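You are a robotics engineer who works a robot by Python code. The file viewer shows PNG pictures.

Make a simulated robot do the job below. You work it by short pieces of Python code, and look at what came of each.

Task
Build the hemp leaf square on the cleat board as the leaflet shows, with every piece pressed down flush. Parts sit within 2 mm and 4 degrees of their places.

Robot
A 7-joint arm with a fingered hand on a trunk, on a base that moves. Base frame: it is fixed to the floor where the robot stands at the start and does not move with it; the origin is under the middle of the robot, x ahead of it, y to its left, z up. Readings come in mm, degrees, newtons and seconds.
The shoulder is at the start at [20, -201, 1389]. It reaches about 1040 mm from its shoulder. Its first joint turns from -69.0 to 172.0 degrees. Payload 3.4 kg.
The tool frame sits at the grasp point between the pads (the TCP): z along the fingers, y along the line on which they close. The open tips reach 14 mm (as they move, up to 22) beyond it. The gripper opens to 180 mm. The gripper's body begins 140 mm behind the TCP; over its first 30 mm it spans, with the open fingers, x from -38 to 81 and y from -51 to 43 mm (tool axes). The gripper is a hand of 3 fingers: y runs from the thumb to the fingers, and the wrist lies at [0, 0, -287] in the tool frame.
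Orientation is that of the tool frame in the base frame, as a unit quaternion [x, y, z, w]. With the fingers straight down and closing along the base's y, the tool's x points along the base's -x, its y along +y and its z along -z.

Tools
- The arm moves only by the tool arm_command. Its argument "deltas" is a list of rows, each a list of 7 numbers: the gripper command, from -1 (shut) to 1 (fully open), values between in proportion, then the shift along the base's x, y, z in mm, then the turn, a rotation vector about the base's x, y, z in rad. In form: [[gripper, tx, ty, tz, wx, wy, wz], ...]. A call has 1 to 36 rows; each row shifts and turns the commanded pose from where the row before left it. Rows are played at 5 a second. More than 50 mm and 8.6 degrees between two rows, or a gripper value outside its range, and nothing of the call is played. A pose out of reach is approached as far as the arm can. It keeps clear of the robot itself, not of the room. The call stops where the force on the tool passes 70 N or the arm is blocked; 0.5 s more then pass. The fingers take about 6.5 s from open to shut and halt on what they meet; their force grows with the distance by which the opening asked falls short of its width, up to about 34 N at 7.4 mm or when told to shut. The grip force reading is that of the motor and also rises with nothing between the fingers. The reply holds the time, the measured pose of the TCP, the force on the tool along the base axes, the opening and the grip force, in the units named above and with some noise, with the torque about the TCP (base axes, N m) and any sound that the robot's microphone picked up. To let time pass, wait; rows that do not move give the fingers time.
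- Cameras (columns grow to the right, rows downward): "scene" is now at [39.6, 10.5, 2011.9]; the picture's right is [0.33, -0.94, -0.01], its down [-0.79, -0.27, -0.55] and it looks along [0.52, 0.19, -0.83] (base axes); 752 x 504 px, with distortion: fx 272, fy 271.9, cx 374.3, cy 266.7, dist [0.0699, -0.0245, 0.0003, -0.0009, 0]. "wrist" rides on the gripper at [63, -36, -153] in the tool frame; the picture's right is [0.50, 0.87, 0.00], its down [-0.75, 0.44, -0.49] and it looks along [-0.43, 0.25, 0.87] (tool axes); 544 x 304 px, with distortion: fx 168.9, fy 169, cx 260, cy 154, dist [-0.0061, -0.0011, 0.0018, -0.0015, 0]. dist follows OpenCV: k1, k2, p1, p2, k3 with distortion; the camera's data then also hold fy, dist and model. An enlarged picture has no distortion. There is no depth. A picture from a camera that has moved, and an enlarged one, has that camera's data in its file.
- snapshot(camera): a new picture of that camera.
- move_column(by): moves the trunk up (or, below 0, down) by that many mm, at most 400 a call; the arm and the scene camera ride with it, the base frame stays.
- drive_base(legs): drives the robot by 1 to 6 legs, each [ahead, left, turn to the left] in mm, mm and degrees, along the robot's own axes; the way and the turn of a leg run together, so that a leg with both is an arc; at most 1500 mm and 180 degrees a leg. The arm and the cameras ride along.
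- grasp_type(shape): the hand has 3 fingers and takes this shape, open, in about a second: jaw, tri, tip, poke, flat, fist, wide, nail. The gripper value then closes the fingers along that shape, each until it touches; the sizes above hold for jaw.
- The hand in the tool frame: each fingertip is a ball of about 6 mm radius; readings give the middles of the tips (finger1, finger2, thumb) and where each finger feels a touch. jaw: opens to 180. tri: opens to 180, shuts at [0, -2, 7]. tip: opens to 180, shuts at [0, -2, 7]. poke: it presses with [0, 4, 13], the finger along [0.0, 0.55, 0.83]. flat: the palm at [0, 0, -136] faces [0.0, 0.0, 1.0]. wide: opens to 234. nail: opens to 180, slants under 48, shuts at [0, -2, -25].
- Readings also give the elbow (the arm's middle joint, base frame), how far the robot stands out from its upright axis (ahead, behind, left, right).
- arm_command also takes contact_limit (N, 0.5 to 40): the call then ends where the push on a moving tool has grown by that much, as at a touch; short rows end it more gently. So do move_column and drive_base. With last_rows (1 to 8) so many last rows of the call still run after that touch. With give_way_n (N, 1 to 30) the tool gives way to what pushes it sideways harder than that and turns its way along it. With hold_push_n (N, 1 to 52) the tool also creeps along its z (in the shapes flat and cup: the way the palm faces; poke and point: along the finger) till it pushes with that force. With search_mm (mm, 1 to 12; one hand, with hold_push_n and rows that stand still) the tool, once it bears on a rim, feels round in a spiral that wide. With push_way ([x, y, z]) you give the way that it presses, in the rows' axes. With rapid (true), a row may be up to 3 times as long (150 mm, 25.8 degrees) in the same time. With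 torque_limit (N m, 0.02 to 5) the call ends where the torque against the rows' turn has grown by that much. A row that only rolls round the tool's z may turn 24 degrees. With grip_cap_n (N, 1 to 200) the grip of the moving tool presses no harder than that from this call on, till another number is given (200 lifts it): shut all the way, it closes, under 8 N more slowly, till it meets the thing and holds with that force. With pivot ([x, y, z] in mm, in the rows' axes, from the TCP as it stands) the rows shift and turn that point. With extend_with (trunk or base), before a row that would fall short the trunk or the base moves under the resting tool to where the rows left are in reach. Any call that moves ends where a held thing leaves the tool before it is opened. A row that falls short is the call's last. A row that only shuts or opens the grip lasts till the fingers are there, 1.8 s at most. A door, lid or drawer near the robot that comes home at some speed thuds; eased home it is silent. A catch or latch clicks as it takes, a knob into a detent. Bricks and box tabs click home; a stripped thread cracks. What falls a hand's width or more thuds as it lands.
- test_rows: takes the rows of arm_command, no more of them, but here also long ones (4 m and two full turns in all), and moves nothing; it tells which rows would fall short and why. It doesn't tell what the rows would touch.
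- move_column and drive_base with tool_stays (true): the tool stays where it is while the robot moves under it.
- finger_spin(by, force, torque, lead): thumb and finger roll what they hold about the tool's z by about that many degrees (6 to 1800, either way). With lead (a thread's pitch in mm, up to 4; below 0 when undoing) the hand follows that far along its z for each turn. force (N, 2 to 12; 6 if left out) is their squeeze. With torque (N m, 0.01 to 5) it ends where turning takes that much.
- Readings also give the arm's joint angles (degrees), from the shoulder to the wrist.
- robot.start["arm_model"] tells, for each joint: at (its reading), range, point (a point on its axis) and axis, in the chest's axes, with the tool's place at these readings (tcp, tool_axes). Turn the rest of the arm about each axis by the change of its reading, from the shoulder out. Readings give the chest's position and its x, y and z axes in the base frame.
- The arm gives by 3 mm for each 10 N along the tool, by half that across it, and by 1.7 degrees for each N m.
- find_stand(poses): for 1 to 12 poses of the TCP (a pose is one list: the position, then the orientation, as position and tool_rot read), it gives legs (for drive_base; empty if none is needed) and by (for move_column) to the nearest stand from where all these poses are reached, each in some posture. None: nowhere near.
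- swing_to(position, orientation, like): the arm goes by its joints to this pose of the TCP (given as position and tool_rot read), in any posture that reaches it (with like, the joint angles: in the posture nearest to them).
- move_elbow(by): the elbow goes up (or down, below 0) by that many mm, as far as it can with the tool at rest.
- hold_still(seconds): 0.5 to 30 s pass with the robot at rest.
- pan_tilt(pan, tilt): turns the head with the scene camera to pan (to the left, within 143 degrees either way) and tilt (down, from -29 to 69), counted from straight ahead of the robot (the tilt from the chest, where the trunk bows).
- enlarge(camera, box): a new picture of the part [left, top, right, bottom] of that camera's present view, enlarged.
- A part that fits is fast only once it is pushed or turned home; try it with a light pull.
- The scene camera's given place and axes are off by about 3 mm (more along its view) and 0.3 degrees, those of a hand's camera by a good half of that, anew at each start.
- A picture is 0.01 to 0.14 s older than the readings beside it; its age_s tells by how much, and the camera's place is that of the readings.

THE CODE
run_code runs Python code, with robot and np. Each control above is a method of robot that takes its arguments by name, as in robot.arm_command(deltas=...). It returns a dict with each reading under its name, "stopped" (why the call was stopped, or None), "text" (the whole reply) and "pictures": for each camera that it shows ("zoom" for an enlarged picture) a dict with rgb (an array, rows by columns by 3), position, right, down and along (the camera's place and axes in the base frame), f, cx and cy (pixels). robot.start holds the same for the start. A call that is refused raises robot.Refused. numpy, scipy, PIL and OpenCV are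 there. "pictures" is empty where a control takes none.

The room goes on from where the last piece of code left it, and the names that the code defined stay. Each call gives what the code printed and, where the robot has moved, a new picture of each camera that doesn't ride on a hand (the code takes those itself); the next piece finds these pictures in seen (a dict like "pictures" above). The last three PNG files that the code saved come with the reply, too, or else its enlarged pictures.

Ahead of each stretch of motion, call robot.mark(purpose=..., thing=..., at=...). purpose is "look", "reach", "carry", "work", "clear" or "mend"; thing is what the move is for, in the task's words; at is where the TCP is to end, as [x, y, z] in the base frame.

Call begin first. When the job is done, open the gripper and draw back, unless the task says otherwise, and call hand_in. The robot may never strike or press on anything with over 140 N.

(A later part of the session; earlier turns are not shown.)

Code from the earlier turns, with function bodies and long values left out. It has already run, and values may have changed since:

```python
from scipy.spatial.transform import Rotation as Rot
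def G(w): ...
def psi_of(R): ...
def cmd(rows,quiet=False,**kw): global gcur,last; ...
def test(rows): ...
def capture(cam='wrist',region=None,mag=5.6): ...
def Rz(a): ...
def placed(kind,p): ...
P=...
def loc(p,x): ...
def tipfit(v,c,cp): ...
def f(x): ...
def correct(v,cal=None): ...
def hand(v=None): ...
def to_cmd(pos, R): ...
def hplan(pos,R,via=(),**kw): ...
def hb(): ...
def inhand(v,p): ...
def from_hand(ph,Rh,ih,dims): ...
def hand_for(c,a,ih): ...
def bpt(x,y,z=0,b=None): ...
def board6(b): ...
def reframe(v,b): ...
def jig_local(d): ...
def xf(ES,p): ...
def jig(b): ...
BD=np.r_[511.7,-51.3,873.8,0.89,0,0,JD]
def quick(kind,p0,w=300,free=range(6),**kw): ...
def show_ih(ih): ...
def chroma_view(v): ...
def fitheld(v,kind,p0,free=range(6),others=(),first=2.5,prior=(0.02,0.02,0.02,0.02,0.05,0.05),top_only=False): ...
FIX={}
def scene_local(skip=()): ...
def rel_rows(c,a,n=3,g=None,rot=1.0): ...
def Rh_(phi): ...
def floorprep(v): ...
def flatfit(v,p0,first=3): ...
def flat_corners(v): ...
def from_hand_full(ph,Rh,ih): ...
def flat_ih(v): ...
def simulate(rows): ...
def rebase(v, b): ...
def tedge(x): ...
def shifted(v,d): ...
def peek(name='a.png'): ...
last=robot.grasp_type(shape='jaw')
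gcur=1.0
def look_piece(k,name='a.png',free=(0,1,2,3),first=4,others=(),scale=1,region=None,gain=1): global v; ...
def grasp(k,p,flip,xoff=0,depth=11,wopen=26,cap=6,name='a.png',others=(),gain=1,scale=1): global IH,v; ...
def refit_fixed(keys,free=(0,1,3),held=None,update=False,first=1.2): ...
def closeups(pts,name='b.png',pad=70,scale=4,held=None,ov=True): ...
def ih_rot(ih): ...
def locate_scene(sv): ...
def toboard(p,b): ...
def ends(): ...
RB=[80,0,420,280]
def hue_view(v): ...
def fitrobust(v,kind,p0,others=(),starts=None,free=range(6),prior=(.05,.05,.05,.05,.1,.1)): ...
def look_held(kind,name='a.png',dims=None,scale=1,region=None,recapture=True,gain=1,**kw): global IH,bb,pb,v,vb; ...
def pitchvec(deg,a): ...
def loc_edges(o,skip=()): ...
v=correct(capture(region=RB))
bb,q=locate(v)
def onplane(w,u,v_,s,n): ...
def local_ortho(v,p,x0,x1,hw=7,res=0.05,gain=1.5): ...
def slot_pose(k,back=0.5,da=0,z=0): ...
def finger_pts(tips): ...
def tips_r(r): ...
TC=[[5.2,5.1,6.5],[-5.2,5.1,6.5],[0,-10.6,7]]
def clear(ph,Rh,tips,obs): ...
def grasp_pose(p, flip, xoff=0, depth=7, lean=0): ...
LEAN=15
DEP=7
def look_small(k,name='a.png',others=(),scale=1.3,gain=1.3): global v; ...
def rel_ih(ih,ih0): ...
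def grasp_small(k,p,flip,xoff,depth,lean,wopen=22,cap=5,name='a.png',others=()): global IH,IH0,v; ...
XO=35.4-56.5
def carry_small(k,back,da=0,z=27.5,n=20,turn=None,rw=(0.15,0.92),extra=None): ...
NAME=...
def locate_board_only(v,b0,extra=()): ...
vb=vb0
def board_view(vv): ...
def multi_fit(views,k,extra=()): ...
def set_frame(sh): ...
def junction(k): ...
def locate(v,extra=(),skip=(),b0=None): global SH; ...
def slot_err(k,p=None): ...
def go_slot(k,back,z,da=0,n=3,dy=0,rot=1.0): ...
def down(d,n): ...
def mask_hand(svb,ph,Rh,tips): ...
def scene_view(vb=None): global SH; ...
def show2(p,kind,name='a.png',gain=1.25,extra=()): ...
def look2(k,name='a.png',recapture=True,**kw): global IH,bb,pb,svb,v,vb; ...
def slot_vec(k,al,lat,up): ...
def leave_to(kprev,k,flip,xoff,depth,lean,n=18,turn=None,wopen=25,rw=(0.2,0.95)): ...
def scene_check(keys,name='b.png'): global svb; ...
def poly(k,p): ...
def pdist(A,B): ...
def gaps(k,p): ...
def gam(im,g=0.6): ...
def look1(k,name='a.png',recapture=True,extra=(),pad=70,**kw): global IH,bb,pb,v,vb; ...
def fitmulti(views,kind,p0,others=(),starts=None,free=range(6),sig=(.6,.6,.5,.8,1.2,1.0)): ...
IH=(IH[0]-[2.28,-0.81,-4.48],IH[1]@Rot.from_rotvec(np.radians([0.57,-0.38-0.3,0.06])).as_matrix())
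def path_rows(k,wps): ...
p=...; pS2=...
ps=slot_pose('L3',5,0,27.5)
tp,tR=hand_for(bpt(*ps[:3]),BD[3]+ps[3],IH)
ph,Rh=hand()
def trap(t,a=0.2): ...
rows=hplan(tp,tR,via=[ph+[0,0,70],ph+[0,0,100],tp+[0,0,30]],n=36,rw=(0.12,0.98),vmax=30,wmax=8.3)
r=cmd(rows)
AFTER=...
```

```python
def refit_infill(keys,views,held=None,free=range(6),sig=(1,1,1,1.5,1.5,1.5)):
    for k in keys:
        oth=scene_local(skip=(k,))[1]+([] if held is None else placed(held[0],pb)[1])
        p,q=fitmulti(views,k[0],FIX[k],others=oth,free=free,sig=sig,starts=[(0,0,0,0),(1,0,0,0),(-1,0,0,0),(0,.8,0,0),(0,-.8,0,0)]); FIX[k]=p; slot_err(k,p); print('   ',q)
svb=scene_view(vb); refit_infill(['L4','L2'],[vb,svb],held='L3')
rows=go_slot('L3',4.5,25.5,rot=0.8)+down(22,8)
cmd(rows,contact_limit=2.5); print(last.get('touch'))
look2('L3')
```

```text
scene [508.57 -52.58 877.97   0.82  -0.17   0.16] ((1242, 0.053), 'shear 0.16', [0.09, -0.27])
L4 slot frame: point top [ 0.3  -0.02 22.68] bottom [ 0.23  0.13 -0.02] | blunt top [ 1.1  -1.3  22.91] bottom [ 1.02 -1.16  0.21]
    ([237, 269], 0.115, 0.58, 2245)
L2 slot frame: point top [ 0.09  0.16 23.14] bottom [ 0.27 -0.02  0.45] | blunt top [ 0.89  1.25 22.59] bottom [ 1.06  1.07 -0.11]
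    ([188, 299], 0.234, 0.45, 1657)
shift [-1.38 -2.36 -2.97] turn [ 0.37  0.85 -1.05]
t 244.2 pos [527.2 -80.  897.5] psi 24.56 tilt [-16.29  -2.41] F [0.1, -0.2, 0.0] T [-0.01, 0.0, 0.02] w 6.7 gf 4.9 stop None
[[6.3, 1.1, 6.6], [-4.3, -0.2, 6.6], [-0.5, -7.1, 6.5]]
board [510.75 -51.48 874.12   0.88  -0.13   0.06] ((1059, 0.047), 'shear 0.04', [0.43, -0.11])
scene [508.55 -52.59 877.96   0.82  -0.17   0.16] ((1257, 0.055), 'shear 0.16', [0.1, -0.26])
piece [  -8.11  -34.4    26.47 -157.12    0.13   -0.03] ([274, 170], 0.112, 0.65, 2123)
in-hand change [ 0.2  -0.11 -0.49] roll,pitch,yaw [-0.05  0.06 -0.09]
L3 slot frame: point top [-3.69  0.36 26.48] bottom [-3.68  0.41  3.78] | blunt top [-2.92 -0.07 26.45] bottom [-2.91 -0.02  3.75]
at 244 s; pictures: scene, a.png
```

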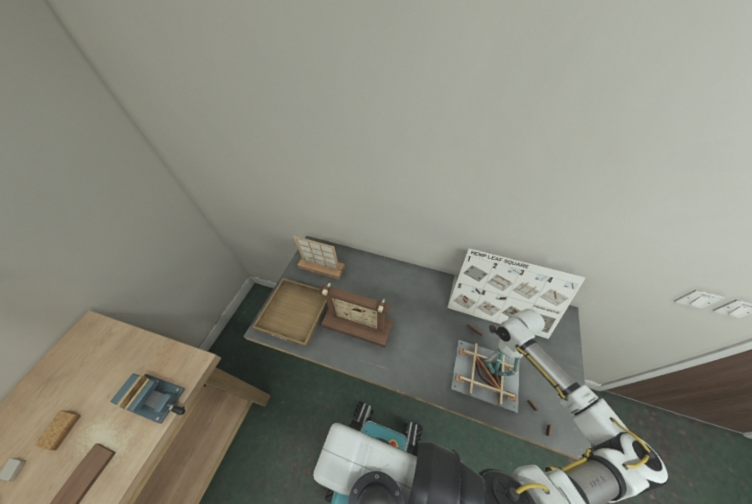

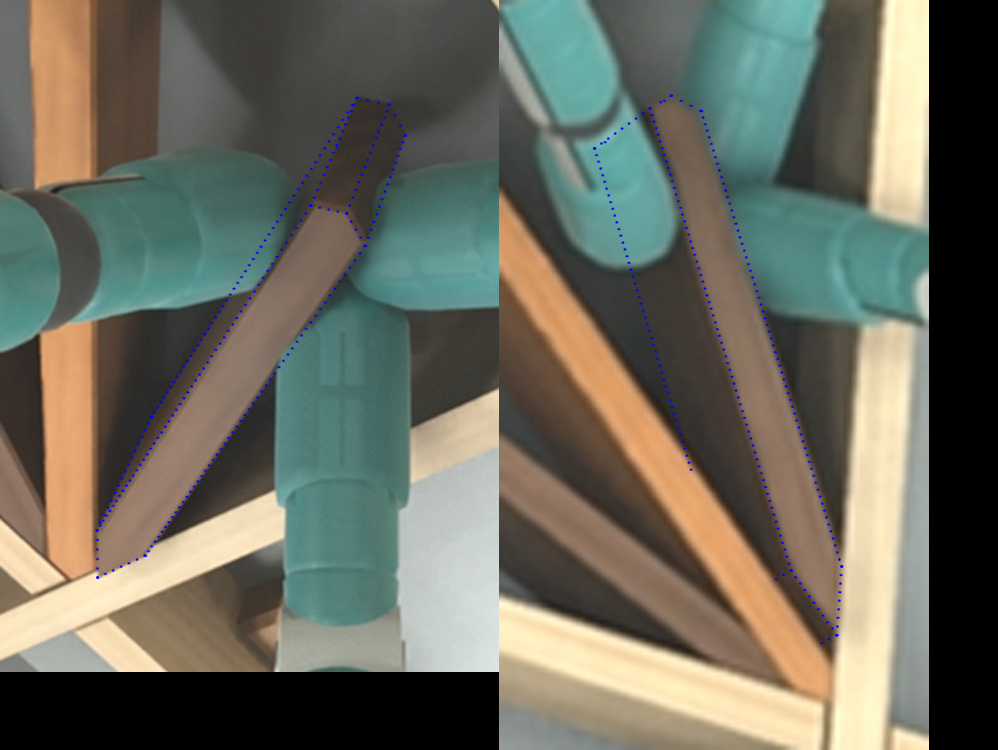

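```python
robot.mark(purpose='work',thing=NAME['L3'],at=[524,-81,896])
cmd(go_slot('L3',-0.1,2.5,n=5,dy=-0.1,da=0.2,rot=0),contact_limit=2.5); print(last['fingertips'],last.get('touch'))
look2('L3')
```

```text
shift [-3.64 -1.12 -1.27] turn [0. 0. 0.]
t 245.7 pos [524.4 -80.  895.9] psi 24.56 tilt [-16.29  -2.41] F [0.4, 0.4, 0.0] T [-0.03, 0.0, -0.03] w 6.7 gf 4.9 stop None
[[6.2, 3.8, 6.5], [-5.7, 4.2, 6.9], [-0.3, -10.9, 7.9]] [[5.9, 0.7, 7.5], [-3.6, -0.4, 6.6], [-0.5, -7.4, 7.2]]
board [511.7  -50.98 873.59   0.88  -0.12   0.06] ((1044, 0.044), 'shear 0.02', [0.38, -0.08])
scene [508.56 -52.6  877.94   0.82  -0.17   0.17] ((1253, 0.053), 'shear 0.16', [0.1, -0.26])
piece [ -10.68  -35.03   25.42 -156.83    0.09    0.33] ([268, 156], 0.116, 0.67, 2004)
in-hand change [ 0.15  0.1  -0.17] roll,pitch,yaw [-0.06  0.36  0.34]
L3 slot frame: point top [-1.07  0.14 25.22] bottom [-1.2   0.17  2.52] | blunt top [-0.3  -0.67 25.62] bottom [-0.43 -0.63  2.92]
at 246 s; pictures: scene, a.png
```

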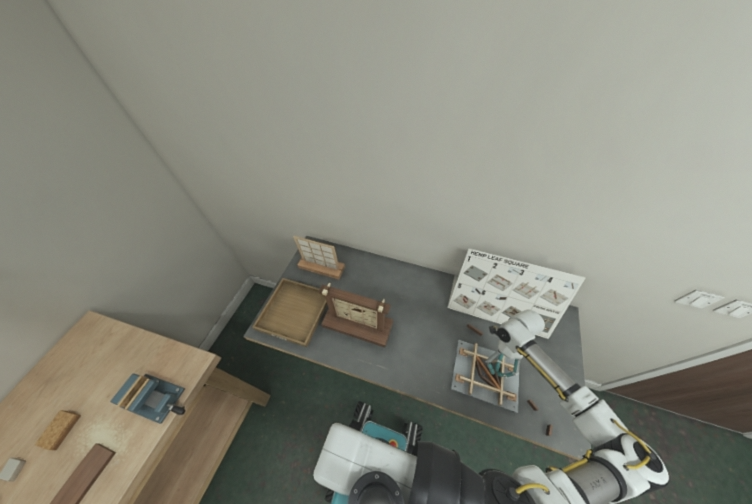

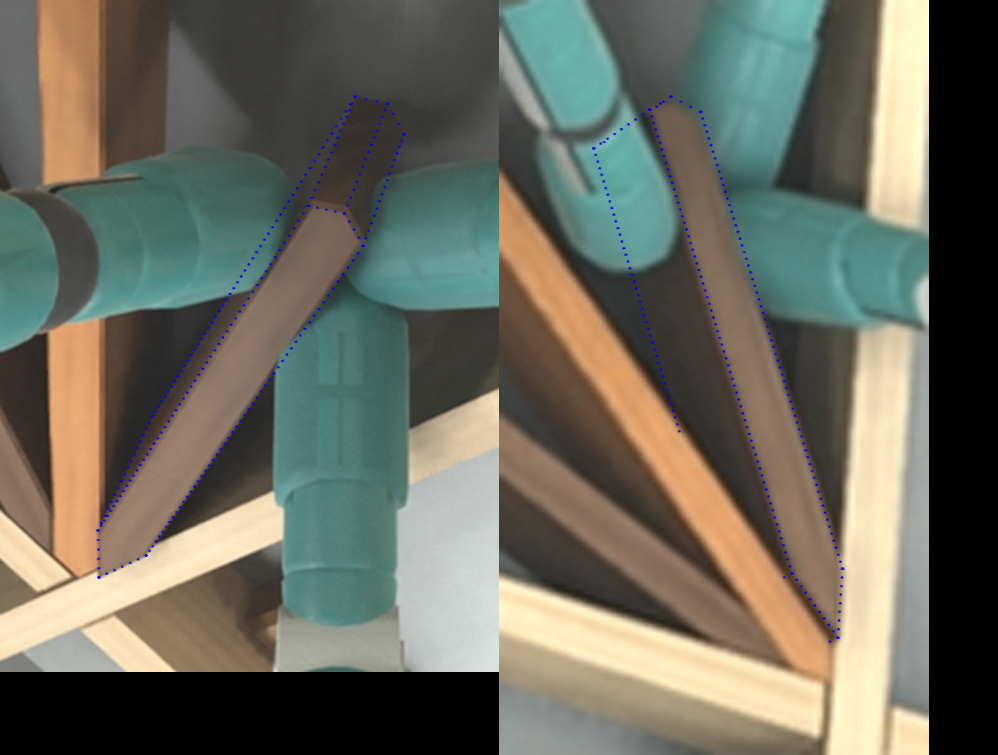

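```python
d=slot_vec('L3',1.1,0.3,-0.3)
cmd([[-1,*(d/2),0,0,0]]*2,contact_limit=2.5)
robot.mark(purpose='clear',thing=NAME['L3'],at=[527,-78,930])
r=cmd([[G(15),0,0,0,0,0,0]]); print(r['fingertips'],r.get('touch'))
def after_release(k,name='a.png',keys=(),use_scene=True):
    global v,vb,svb,pb,bb
    v=correct(capture(region=RB)); bb,q=locate(v,placed(k[0],slot_pose(k))[1]); print('board',bb,q); vb=reframe(v,bb); svb=scene_view(vb)
    FIX[k]=slot_pose(k,0.2); refit_infill([k,*keys],[vb,svb] if use_scene else [vb],sig=(1.5,1.5,1.5,2,2,2)); show2(FIX[k],k[0],name,extra=keys)
    print('finger clearance to it',clear(*hand(vb),last['fingertips'],[FIX[k]]))
after_release('L3')
```

```text
t 246.5 pos [523.2 -80.5 896.6] psi 24.56 tilt [-16.29  -2.41] F [0.3, 0.9, 0.7] T [0.0, -0.04, -0.02] w 6.7 gf 5.1 stop None
t 247.5 pos [523.  -80.4 896.7] psi 24.56 tilt [-16.29  -2.41] F [-0.6, 1.6, -0.6] T [-0.01, 0.0, -0.03] w 13.9 gf 0.1 stop None
[[9.2, 5.9, 6.4], [-8.8, 5.7, 6.6], [-0.5, -15.1, 8.0]] [[32.3, 17.6, -9.6], [-16.7, 14.8, 7.4], None]
board [512.98 -51.92 874.06   0.81  -0.07   0.03] ((1003, 0.02), 'shear 0.09', [0.21, 0.8])
scene [508.46 -52.88 878.43   0.82  -0.16   0.08] ((1244, 0.07), 'shear 0.17', [0.08, 0.14])
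L3 slot frame: point top [ 0.37 -0.18 23.02] bottom [ 0.59 -0.21  0.32] | blunt top [ 1.18 -1.37 22.33] bottom [ 1.4  -1.41 -0.37]
    ([271, 152], 0.13, 0.66, 1922)
finger clearance to it [0.5 0.3 1.9]
at 248 s; pictures: scene, a.png
```

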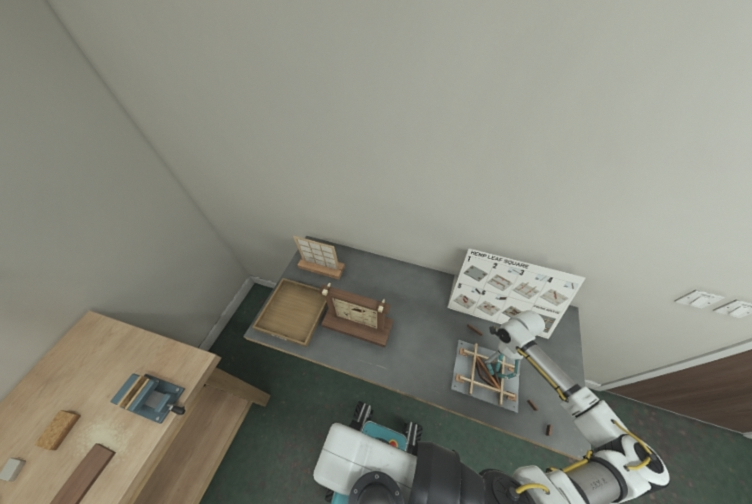

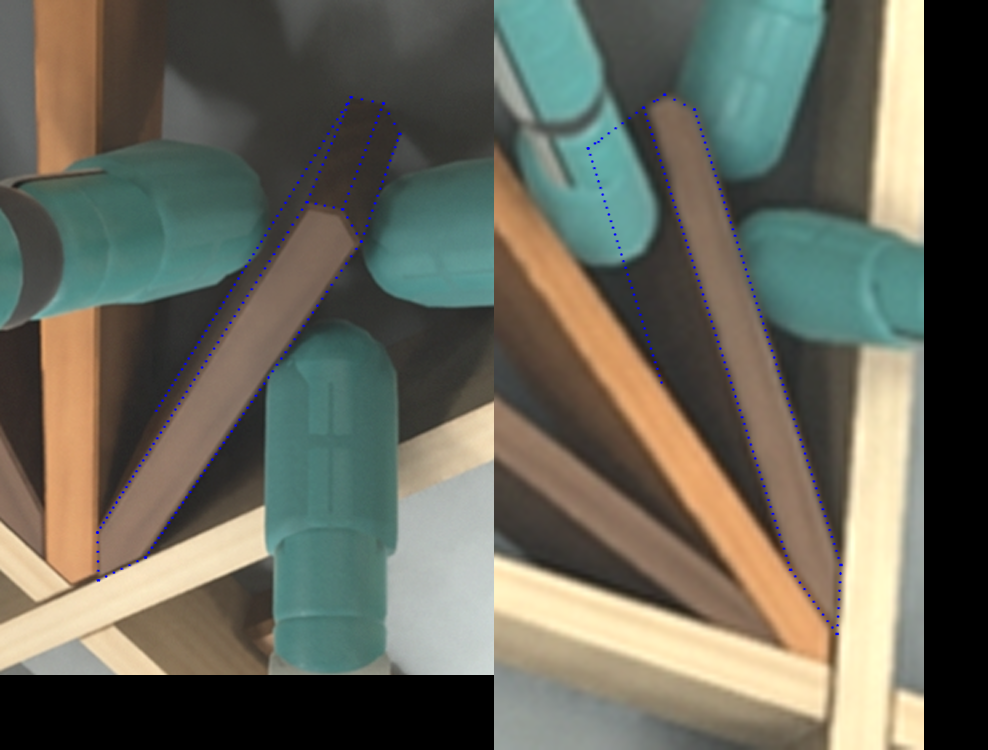

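```python
if leave_to('S1','L1',False,XO,DEP,LEAN,wopen=25):
    p=look_small('L1'); scene_check([])
```

```text
18 every row is in reach
t 251.9 pos [670.7  -9.3 914.2] psi 70.29 tilt [ 4.97 14.05] F [0.0, -0.4, 1.0] T [0.02, 0.01, 0.0] w 24.6 gf 0.1 stop None
[51.1, 53.2, -64.9, 98.7, 74.3, -73.1, 59.4] [316.4, -234.7, 1243.3]
L1 [675.89  12.45 884.25  70.7 ] -> [676.06  14.47 885.04  70.49   0.     0.  ] (337, 0.056, 0.91, 3193)
hand [671.63  -9.38 913.79] psi 70.33 tilt [ 4.86 14.25]
dims [70.8   7.13 21.4   8.21  1.71  2.52]
scene [508.55 -52.91 878.58   0.81  -0.12   0.16] ((1490, 0.068), 'shear 0.00', [-0.0, 0.21])
at 252 s; pictures: scene, a.png, b.png
```

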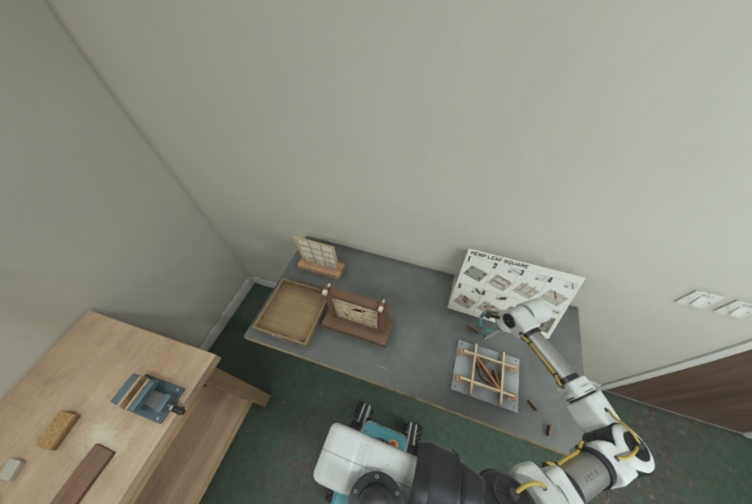

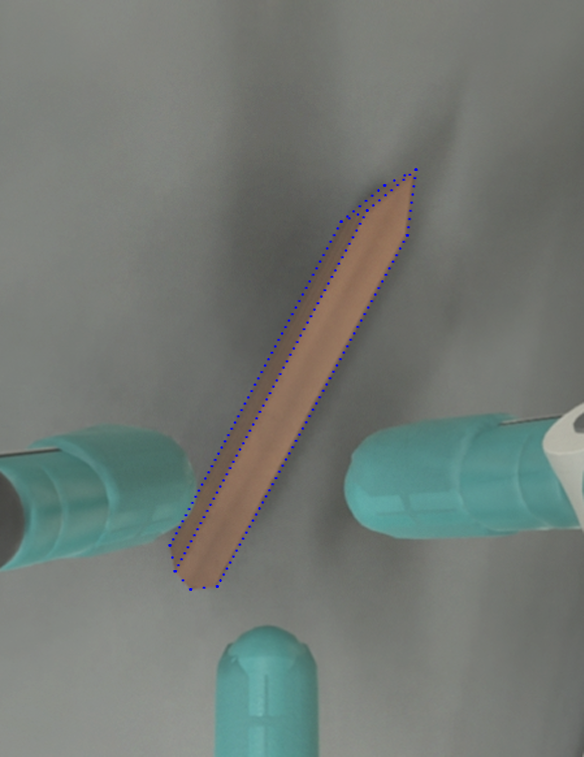

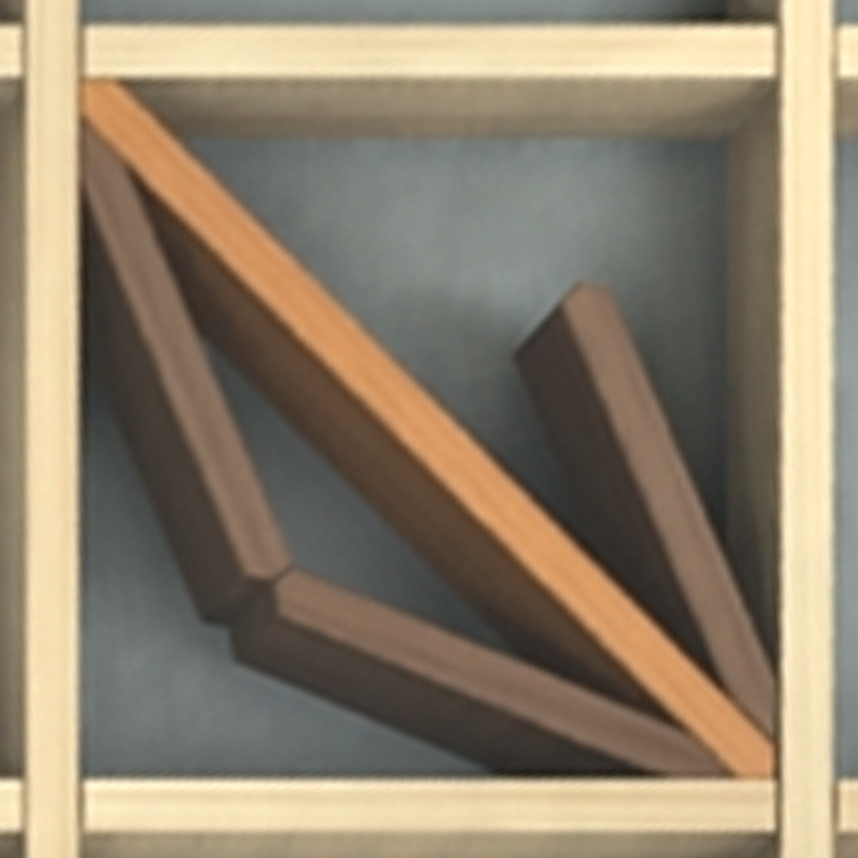

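```python
ok=grasp_small('L1',p,False,XO,DEP,LEAN,name='c.png')
dr=np.degrees(Rot.from_matrix(IH0[1].T@IH[1]).as_rotvec())
if ok and abs(dr).max()<6 and last['grasp_force']>3.5 and carry_small('L1',3.7,3.1,n=18):
    look1('L1',extra=['L3'],**AFTER)
```

```text
t 253.9 pos [671.   -7.1 883.8] psi 70.28 tilt [ 4.87 13.99] F [1.1, 0.3, -0.1] T [-0.01, -0.03, -0.04] w 22.7 gf 0.1 stop None
grip point error (along, across, up) [-0.49 -0.66 -0.06] (331, 0.081, 0.95, 2817)
t 255.5 pos [669.7  -8.1 884.1] psi 70.84 tilt [ 4.67 14.19] F [-0.2, 0.4, -0.5] T [0.02, 0.01, -0.01] w 7.0 gf 5.1 stop None
[[4.1, 4.7, 7.2], [-5.3, 5.2, 7.2], [-1.1, -10.6, 7.3]] [[2.9, 2.1, 7.0], [-3.8, 2.3, 7.8], [0.2, -6.9, 6.2]]
[674.73  12.51 885.65  70.53  -2.08  -0.15] (278, 0.054, 0.94, 2727)
in-hand change [-0.45 -0.11 -0.97] roll,pitch,yaw [-2.29 -0.05 -0.32]
tips in piece [[-16.4, -8.0, -7.3], [-25.4, -8.5, -9.7], [-21.5, 7.3, -8.1]]
18 every row is in reach
t 259.3 pos [544.6 -63.5 922.7] psi 71.18 tilt [ 2.67 14.38] F [0.4, -0.2, -0.4] T [-0.03, 0.01, -0.03] w 7.3 gf 4.7 stop None
[42.2, 72.5, -63.6, 118.1, 77.8, -67.1, 60.3] [[4.1, 4.7, 7.2], [-5.2, 4.6, 6.5], [-1.1, -10.6, 7.3]] [[2.8, 2.1, 6.4], [-3.7, 2.7, 6.8], [-0.1, -6.6, 7.3]]
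board [511.77 -51.88 874.38   0.79   0.16   0.01] ((1100, 0.05), 'shear 0.07', [0.06, 0.28])
piece [36.51  8.6  50.33 70.88 -0.13  0.36] ([251], 0.056, 0.88, 1970)
in-hand change [-0.06 -0.04  0.14] roll,pitch,yaw [0.11 0.15 0.32]
L1 slot frame: point top [-2.53  0.17 50.1 ] bottom [-2.67  0.11 27.4 ] | blunt top [-1.62 -3.99 50.55] bottom [-1.76 -4.05 27.85]
gaps at rim {'A2': 0.58, 'D': 0.92, 'L3': 2.09}
at 259 s; pictures: scene, c.png, a.png
```

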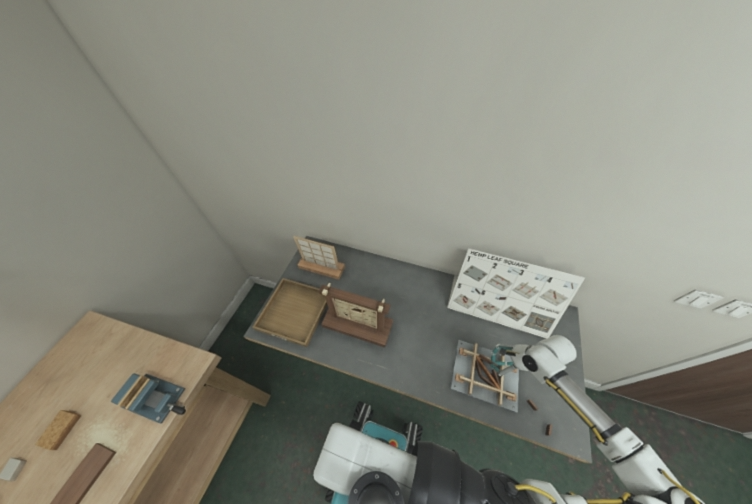

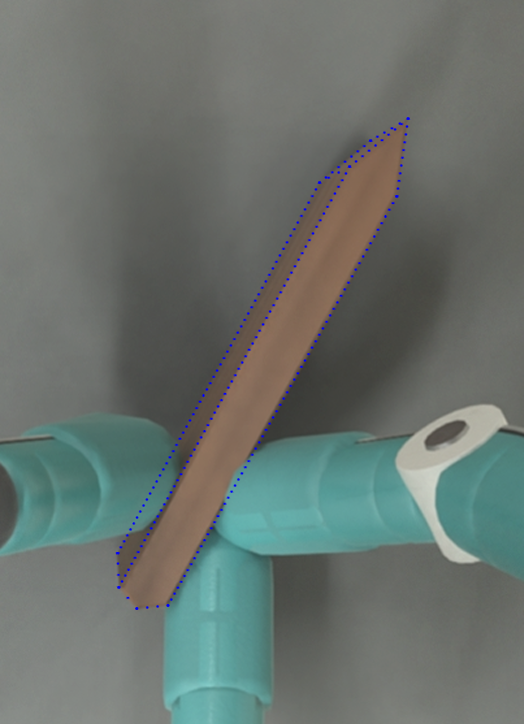

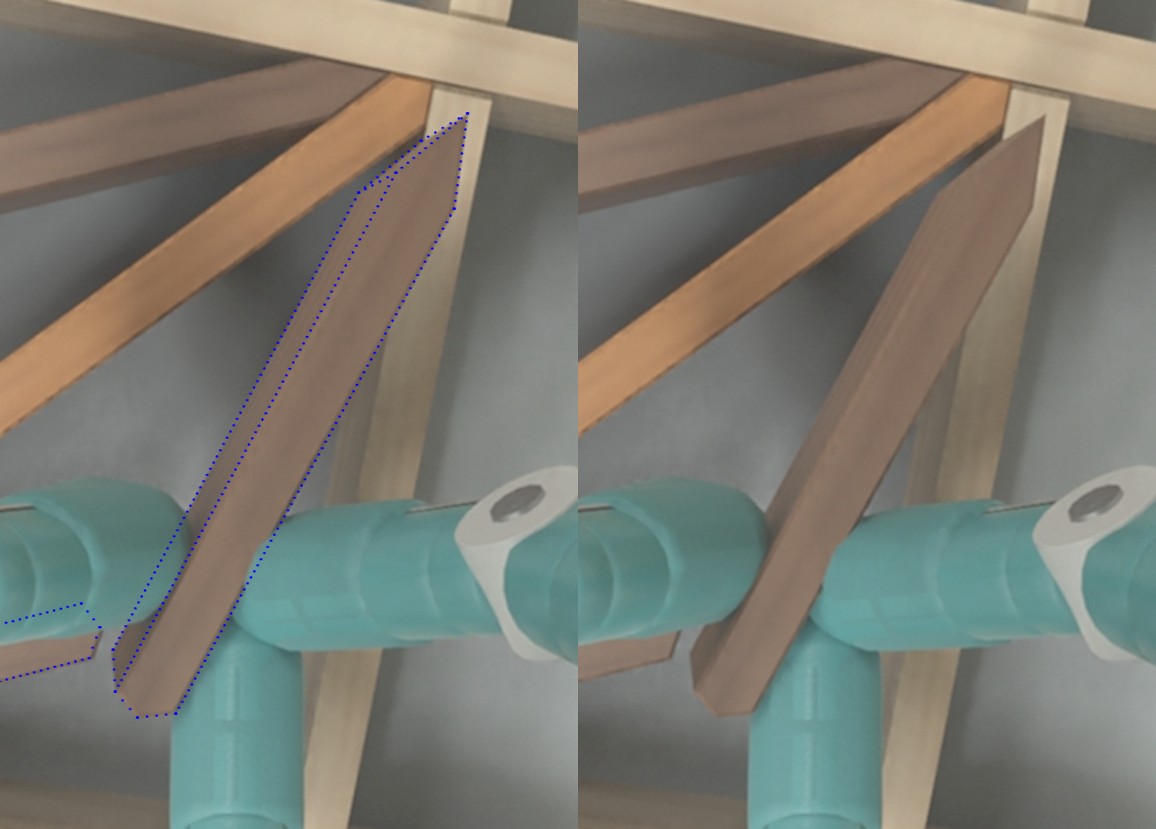

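```python
rows=go_slot('L1',3.8,25.5,da=3.3,dy=0.35,rot=0,n=2)+down(13,6)
cmd(rows,contact_limit=2); print(last.get('touch'))
look2('L1'); print(gaps('L1',pb))
```

```text
shift [-0.48 -1.04 -2.13] turn [0. 0. 0.]
t 261.3 pos [542.6 -64.4 908.3] psi 71.18 tilt [ 2.67 14.38] F [-0.2, -0.3, 0.0] T [-0.01, -0.01, 0.01] w 7.7 gf 4.7 stop None
[[2.3, 1.6, 6.5], [-4.6, 2.5, 6.5], [-0.5, -6.2, 6.7]]
board [511.   -52.47 874.04   0.85   0.09   0.15] ((1070, 0.047), 'shear 0.05', [0.07, 0.32])
scene [508.3  -52.66 878.9    0.83  -0.     0.16] ((1169, 0.056), 'shear 0.05', [0.09, 0.07])
piece [35.83  7.49 35.11 70.4   0.24  0.48] ([262, 200], 0.136, 0.61, 2025)
in-hand change [-0.13  0.53  0.05] roll,pitch,yaw [ 0.35  0.14 -0.46]
L1 slot frame: point top [-3.79  0.06 34.82] bottom [-3.99  0.15 12.12] | blunt top [-2.92 -3.5  35.41] bottom [-3.12 -3.41 12.71]
{'A2': 1.05, 'D': 1.39, 'L3': 1.32}
at 261 s; pictures: scene, a.png
```

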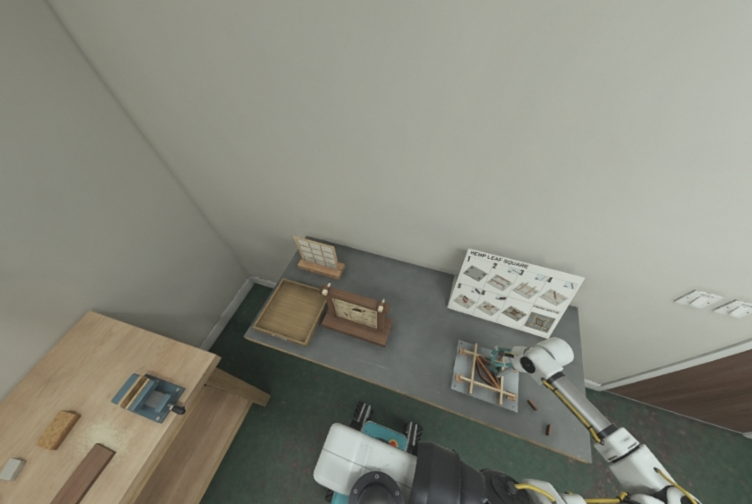

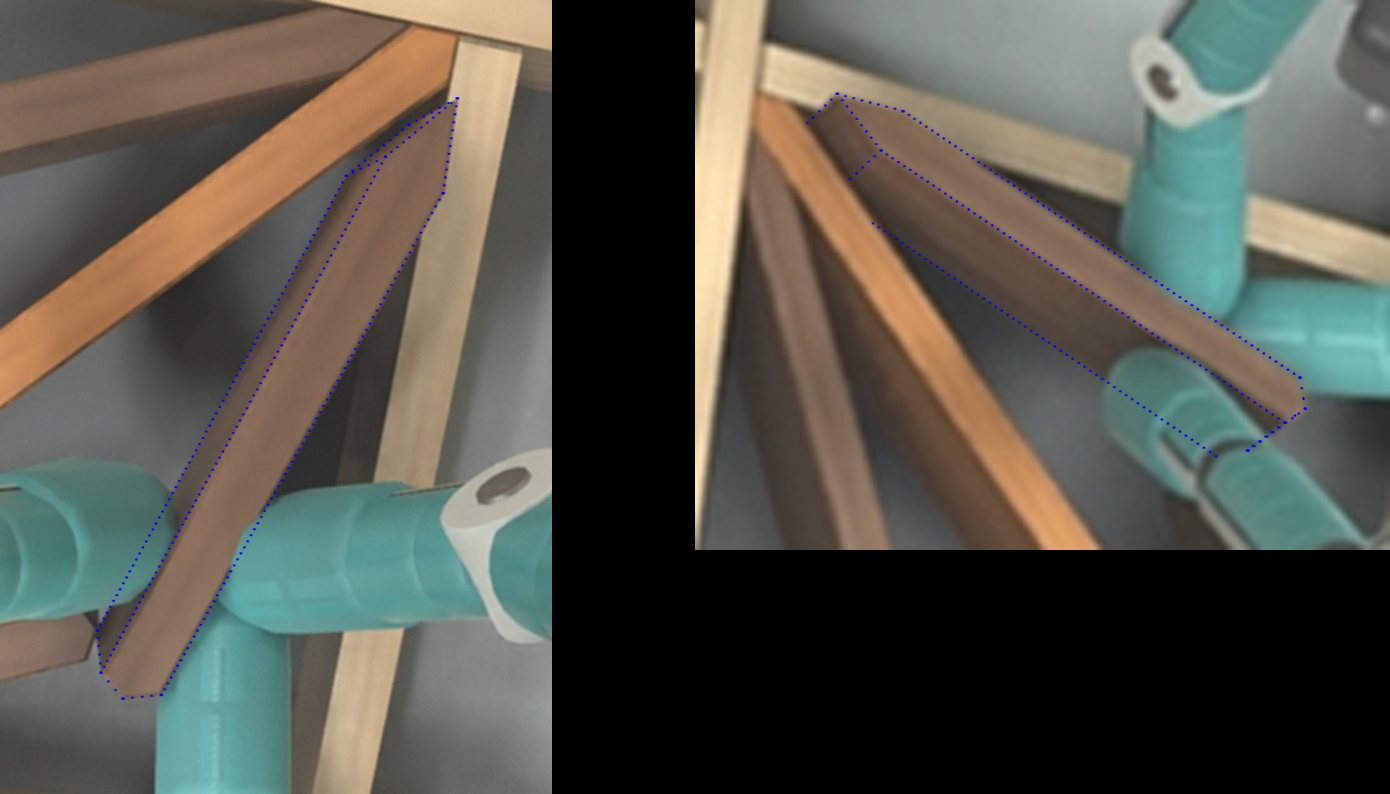

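```python
robot.mark(purpose='work',thing=NAME['L1'],at=[541,-60,900])
cmd(path_rows('L1',[(1.1,2.2,9,0.2,3),(0.0,-0.2,4.5,0,5)]),contact_limit=2.5); print(last['fingertips'],last.get('touch'))
look2('L1'); print(gaps('L1',pb))
```

```text
shift [ 0.25  2.72 -3.58] turn [ 0.38 -0.38 -0.68]
shift [-1.75  1.69 -4.5 ] turn [ 0.  -0.  -2.4]
t 263.4 pos [540.7 -60.3 899.4] psi 68.26 tilt [ 3.69 14.75] F [-0.7, 0.5, 0.1] T [0.01, -0.01, 0.01] w 7.7 gf 4.6 stop None
[[4.1, 4.7, 7.2], [-5.9, 3.8, 6.0], [0.2, -10.3, 6.9]] [[1.6, 2.5, 7.0], [-4.4, 3.5, 7.3], [0.0, -6.3, 7.5]]
board [512.2  -50.42 874.84   0.77   0.12   0.03] ((1103, 0.062), 'shear 0.05', [-0.03, 0.36])
scene [508.32 -52.69 878.93   0.83  -0.     0.15] ((1165, 0.06), 'shear 0.06', [0.04, 0.09])
piece [35.79 11.55 27.33 67.78 -0.09  1.4 ] ([243, 162], 0.133, 0.61, 1571)
in-hand change [ 0.39 -0.28 -0.31] roll,pitch,yaw [-0.23  1.35  0.33]
L1 slot frame: point top [-0.02  0.05 26.47] bottom [-0.57  0.01  3.77] | blunt top [ 0.78 -0.28 28.19] bottom [ 0.23 -0.32  5.5 ]
{'A2': 0.0, 'B2': 4.95, 'D': -0.04, 'L3': 1.38}
at 263 s; pictures: scene, a.png
```

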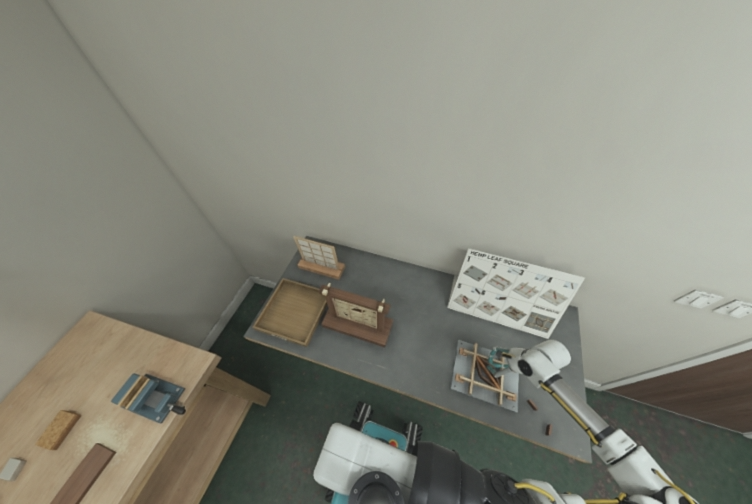

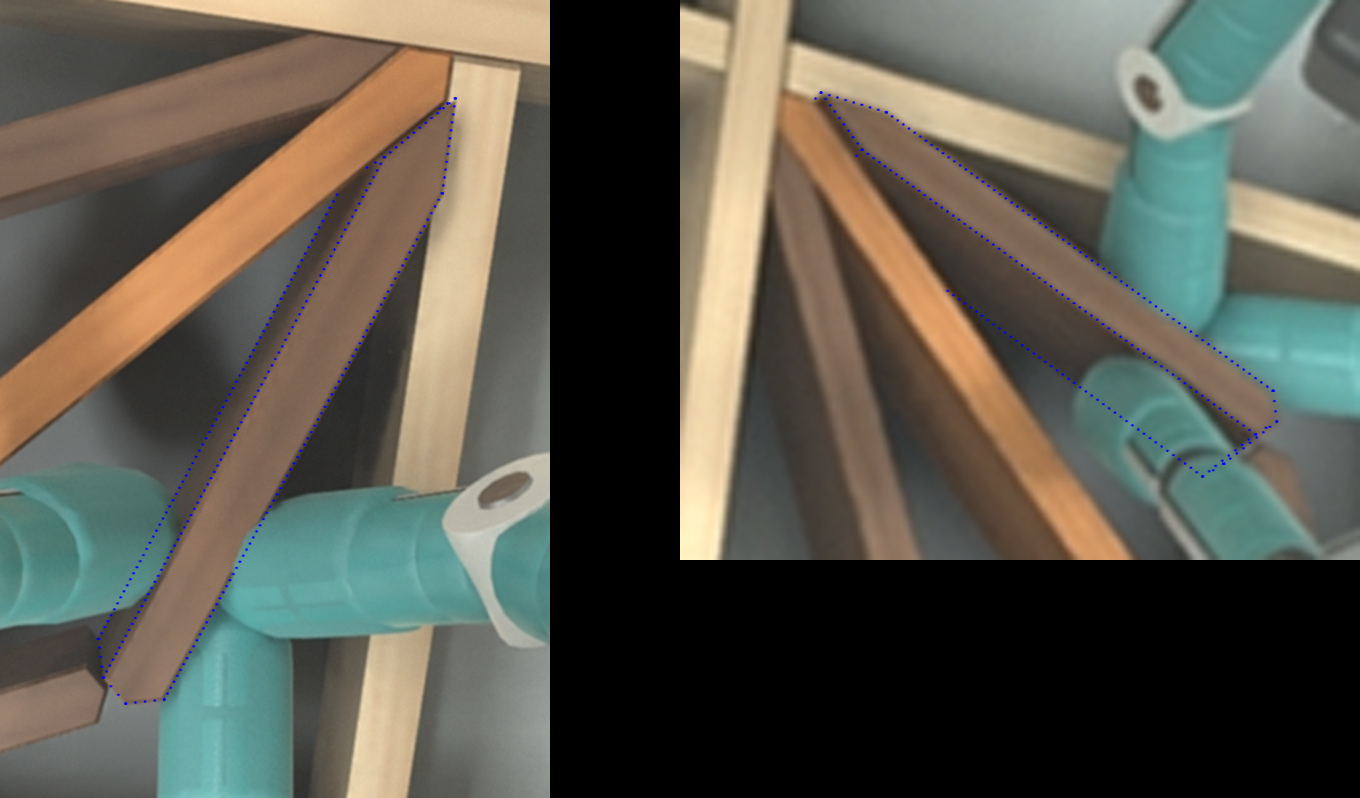

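```python
d=slot_vec('L1',0,0.4,-1.0)
cmd([[-1,*d,0,0,0]],contact_limit=2.5)
robot.mark(purpose='clear',thing=NAME['L1'],at=[541,-60,930])
r=cmd([[G(15),0,0,0,0,0,0]]); print(r['fingertips'],r.get('touch'))
after_release('L1',keys=['L3'])
```

```text
t 264.0 pos [543.7 -60.2 897.3] psi 68.00 tilt [ 3.73 14.74] F [-0.6, 0.2, 0.6] T [0.02, -0.02, 0.0] w 7.7 gf 4.9 stop None
t 265.0 pos [543.6 -60.1 897.1] psi 68.00 tilt [ 3.73 14.74] F [-0.4, 0.4, -0.5] T [0.01, -0.01, -0.02] w 14.3 gf 0.1 stop None
[[6.0, 6.2, 6.2], [-7.9, 7.3, 6.1], [-0.4, -14.4, 7.1]] [[13.2, 13.4, 7.8], None, None]
board [512.03 -52.13 874.68   0.79   0.36  -0.08] ((1012, 0.039), 'shear -0.05', [-0.91, 0.05])
scene [508.85 -52.95 878.29   0.84  -0.13   0.  ] ((1161, 0.065), 'shear 0.12', [-0.3, 0.11])
L1 slot frame: point top [-0.74  0.88 24.17] bottom [-0.19  0.63  1.47] | blunt top [ 0.01  0.21 22.43] bottom [ 0.57 -0.05 -0.26]
    ([233, 169], 0.099, 0.68, 2110)
L3 slot frame: point top [ 0.39 -0.5  23.71] bottom [ 0.59 -0.33  1.01] | blunt top [ 1.13 -1.57 23.06] bottom [ 1.33 -1.4   0.36]
    ([293, 128], 0.127, 0.65, 1912)
finger clearance to it [0.5 1.3 1.6]
at 265 s; pictures: scene, a.png
```

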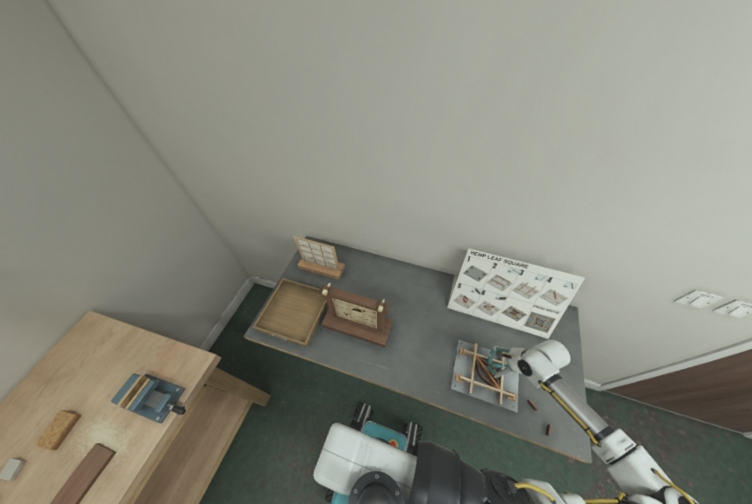

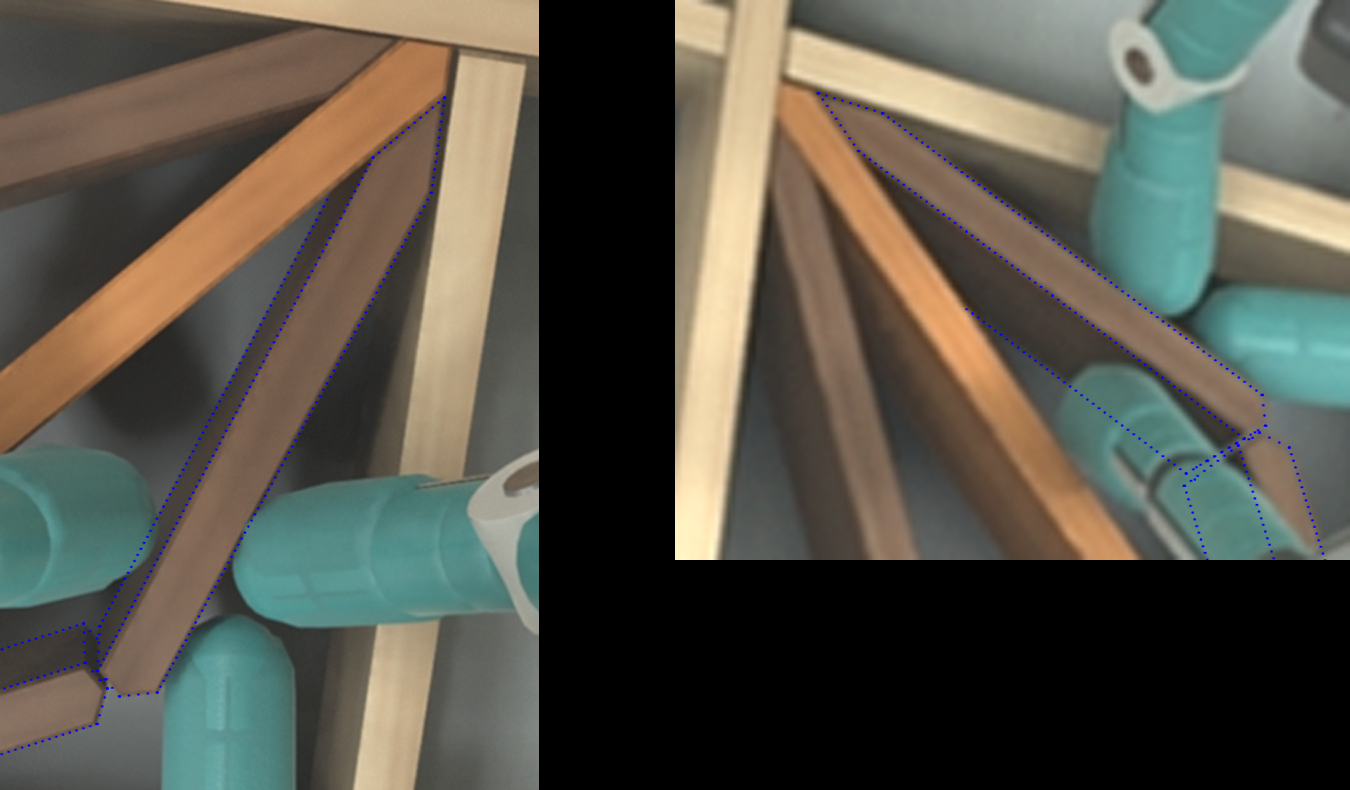

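```python
def finger_pts(tips):
    out=[]
    for t,a in zip(tips,(30,150,270)):
        u=np.array([np.cos(np.radians(a)),np.sin(np.radians(a)),0]); w=np.array([-u[1],u[0],0]); d=u*.55+[0,0,-.835]; t=np.array(t)
        out.append([[*(t+d*s_),min(7.2,5.7+s_*0.4)] for s_ in np.arange(0,33,1.)]+[[*(t+u*10+w*j+[0,0,1]),1.] for j in (-4,0,4)]+[[*(t+u*5+w*j+[0,0,5]),1.] for j in (-4,0,4)])
    return np.array(out)
for lean in (0,10):
    for xo in (0,-3,-5):
        for z in (14,11,8):
            gp,gR=grasp_pose(slot_pose('S2',0.3,z=z),True,xo,7,lean); print(lean,xo,z,clear(gp,gR,TC,FIX.values()),clear(gp,gR,tips_r(14),FIX.values()))
gp,gR=grasp_pose(P['S2'],True,-2,7,0)
r0=[[gcur,*slot_vec('L1',-1.3,0.15,0.5),0,0,0],[gcur,*slot_vec('L1',-1.3,0.15,2),0,0,0]]
ph,_=hand(); d0=np.sum([x[1:4] for x in r0],0)
rows=r0+hplan(gp+[0,0,30]-d0,gR,via=[ph+[0,0,30],ph+[0,0,60],ph+[0,0,90],gp+[0,0,80]],n=20,rw=(0.2,0.97),g=G(25),gw=(0.3,0.6),wmax=8.3,vmax=44); print(len(rows)); test(rows)
robot.mark(purpose='reach',thing='first short infill piece',at=[float(x) for x in gp])
r=cmd(rows); print(r['joint angles'])
p=look_small('S2',scale=1.6); scene_check([])
```

```text
0 0 14 [6.3 1.1 1.7] [1.4 0.6 0.6]
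0 0 11 [ 4.2 -1.9  1.2] [ 0.2 -2.1 -1.2]
0 0 8 [ 2.9 -2.9 -1.4] [-1.1 -5.1 -1.4]
0 -3 14 [3.9 1.1 3.6] [1.  0.6 1.5]
0 -3 11 [ 2.7 -0.8  1.7] [-2.  -2.4  0.9]
0 -3 8 [ 0.2 -1.2 -0.2] [-2.6 -5.1 -1.4]
0 -5 14 [2.4 1.7 5. ] [0.9 0.6 2.7]
0 -5 11 [1.3 0.6 2.4] [-2.  -2.4  1.6]
0 -5 8 [-0.5 -0.9  1.2] [-4.4 -4.5 -1.2]
10 0 14 [4.6 2.5 1.9] [1.  3.  1.4]
10 0 11 [ 3.2 -0.5  0.6] [-2.   0.  -1.6]
10 0 8 [ 3.1 -3.4 -0.7] [-2.3 -3.  -1.8]
10 -3 14 [3.  2.5 3.4] [-1.5  3.   1.7]
10 -3 11 [ 0.6 -0.5  2.4] [-2.   0.   0.3]
10 -3 8 [ 0.4 -1.2 -0.2] [-3.9 -3.  -0.7]
10 -5 14 [2.2 2.7 4.7] [-2.1  3.1  2.6]
10 -5 11 [-0.2  0.3  2.9] [-3.4  0.2  1.8]
10 -5 8 [-1.5  0.2  1.1] [-5.  -2.8 -0.7]
27
every row is in reach
fingertips at the last pose, as now bent (base frame): [[389.0, -263.0, 908.0], [403.0, -264.0, 908.0], [392.0, -283.0, 907.0]]
t 270.9 pos [ 394.1 -269.4  914.8] psi 171.17 tilt [-0.08  0.47] F [-0.2, 0.7, 0.2] T [0.0, 0.0, 0.02] w 24.9 gf 0.1 stop None
[35.7, 98.8, -74.2, 123.5, 73.3, -54.4, -50.1]
S2 [ 396.19 -275.35  884.25   -8.8 ] -> [ 395.59 -276.57  884.13   -9.01    0.      0.  ] (228, 0.05, 0.9, 1904)
hand [ 394.87 -272.11  913.78] psi 171.16 tilt [-0.08  0.37]
dims [38.38  7.12 21.63  3.68  2.55  2.43]
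scene [508.67 -53.04 878.24   0.81  -0.19   0.24] ((1491, 0.06), 'shear 0.03', [-0.15, 0.18])
at 271 s; pictures: scene, a.png, b.png
```

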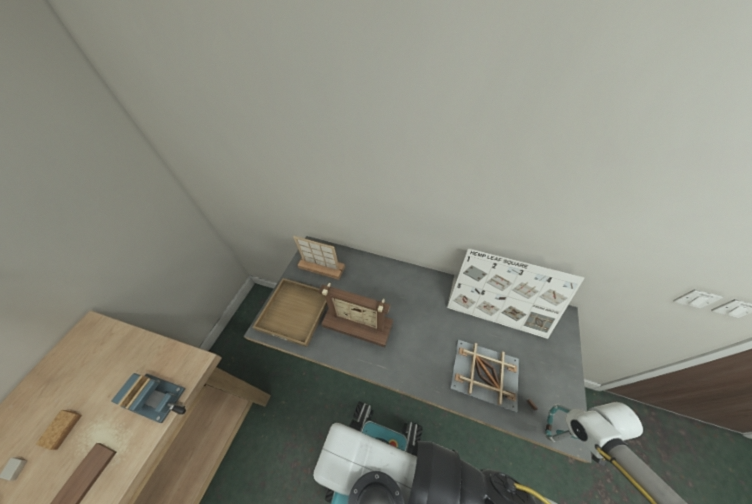

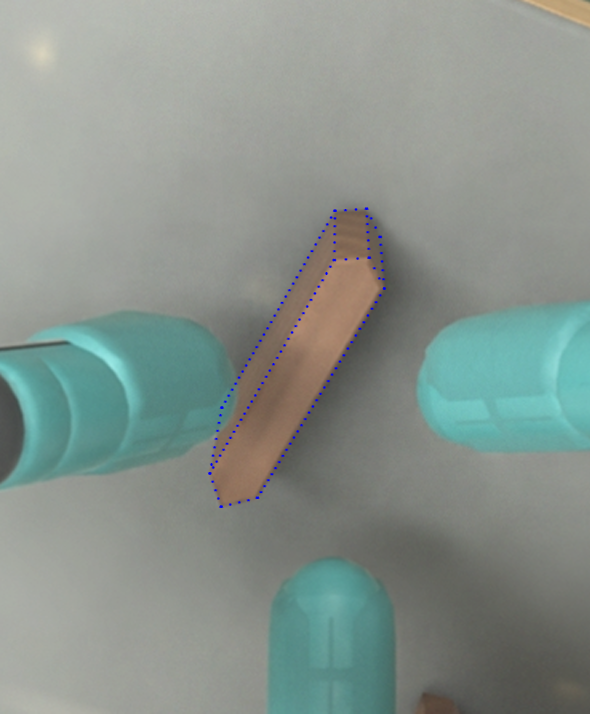

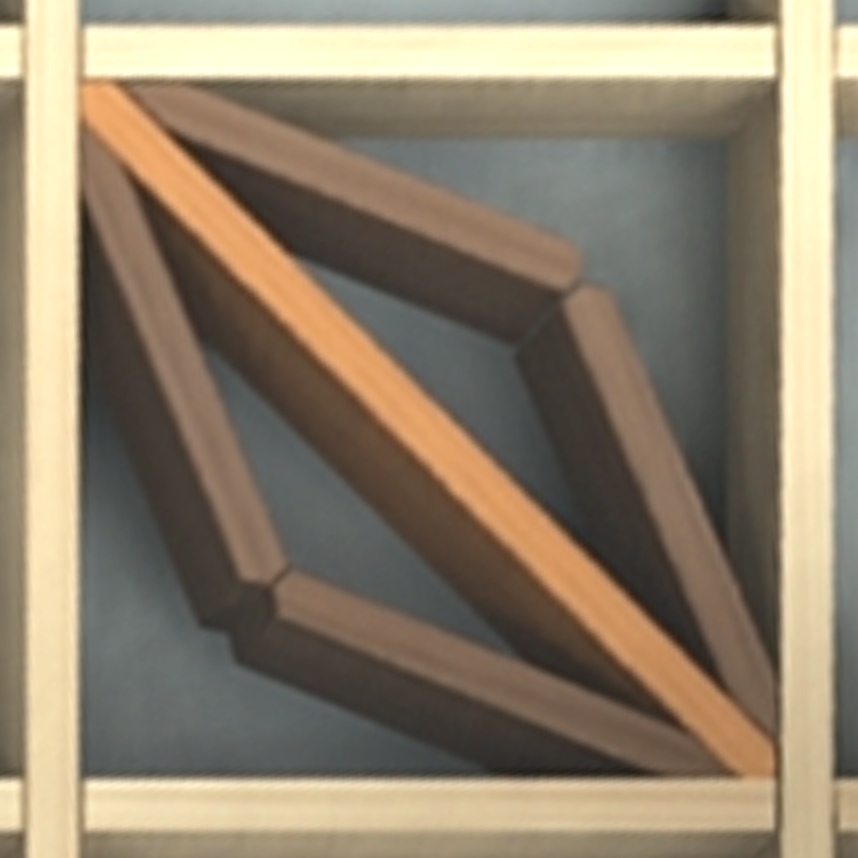

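```python
print(grasp_small('S2',p,True,-2,7,0))
```

```text
t 272.7 pos [ 393.3 -271.2  885.2] psi 171.17 tilt [0.12 0.11] F [-0.3, -0.1, -0.6] T [0.02, 0.03, -0.01] w 23.0 gf 0.0 stop None
grip point error (along, across, up) [-0.2  -0.03 -0.59] (243, 0.062, 0.96, 1970)
t 274.4 pos [ 393.2 -271.2  885.2] psi 171.17 tilt [0.12 0.11] F [0.3, 1.1, 0.3] T [0.02, 0.0, 0.01] w 6.0 gf 4.9 stop None
[[5.5, 4.9, 7.2], [-4.3, 4.0, 6.8], [1.3, -12.0, 6.7]] [[3.1, 0.9, 6.6], [-2.3, 0.9, 6.8], [0.3, -7.6, 7.4]]
[ 395.11 -276.53  886.14  -10.32    3.32   -0.82] (180, 0.035, 0.94, 1682)
in-hand change [ 0.06 -1.24  0.28] roll,pitch,yaw [ 3.25 -0.79 -1.42]
tips in piece [[-7.8, 8.9, -7.3], [2.1, 8.3, -7.0], [-3.1, -7.8, -5.9]]
True
at 274 s; pictures: scene, a.png
```

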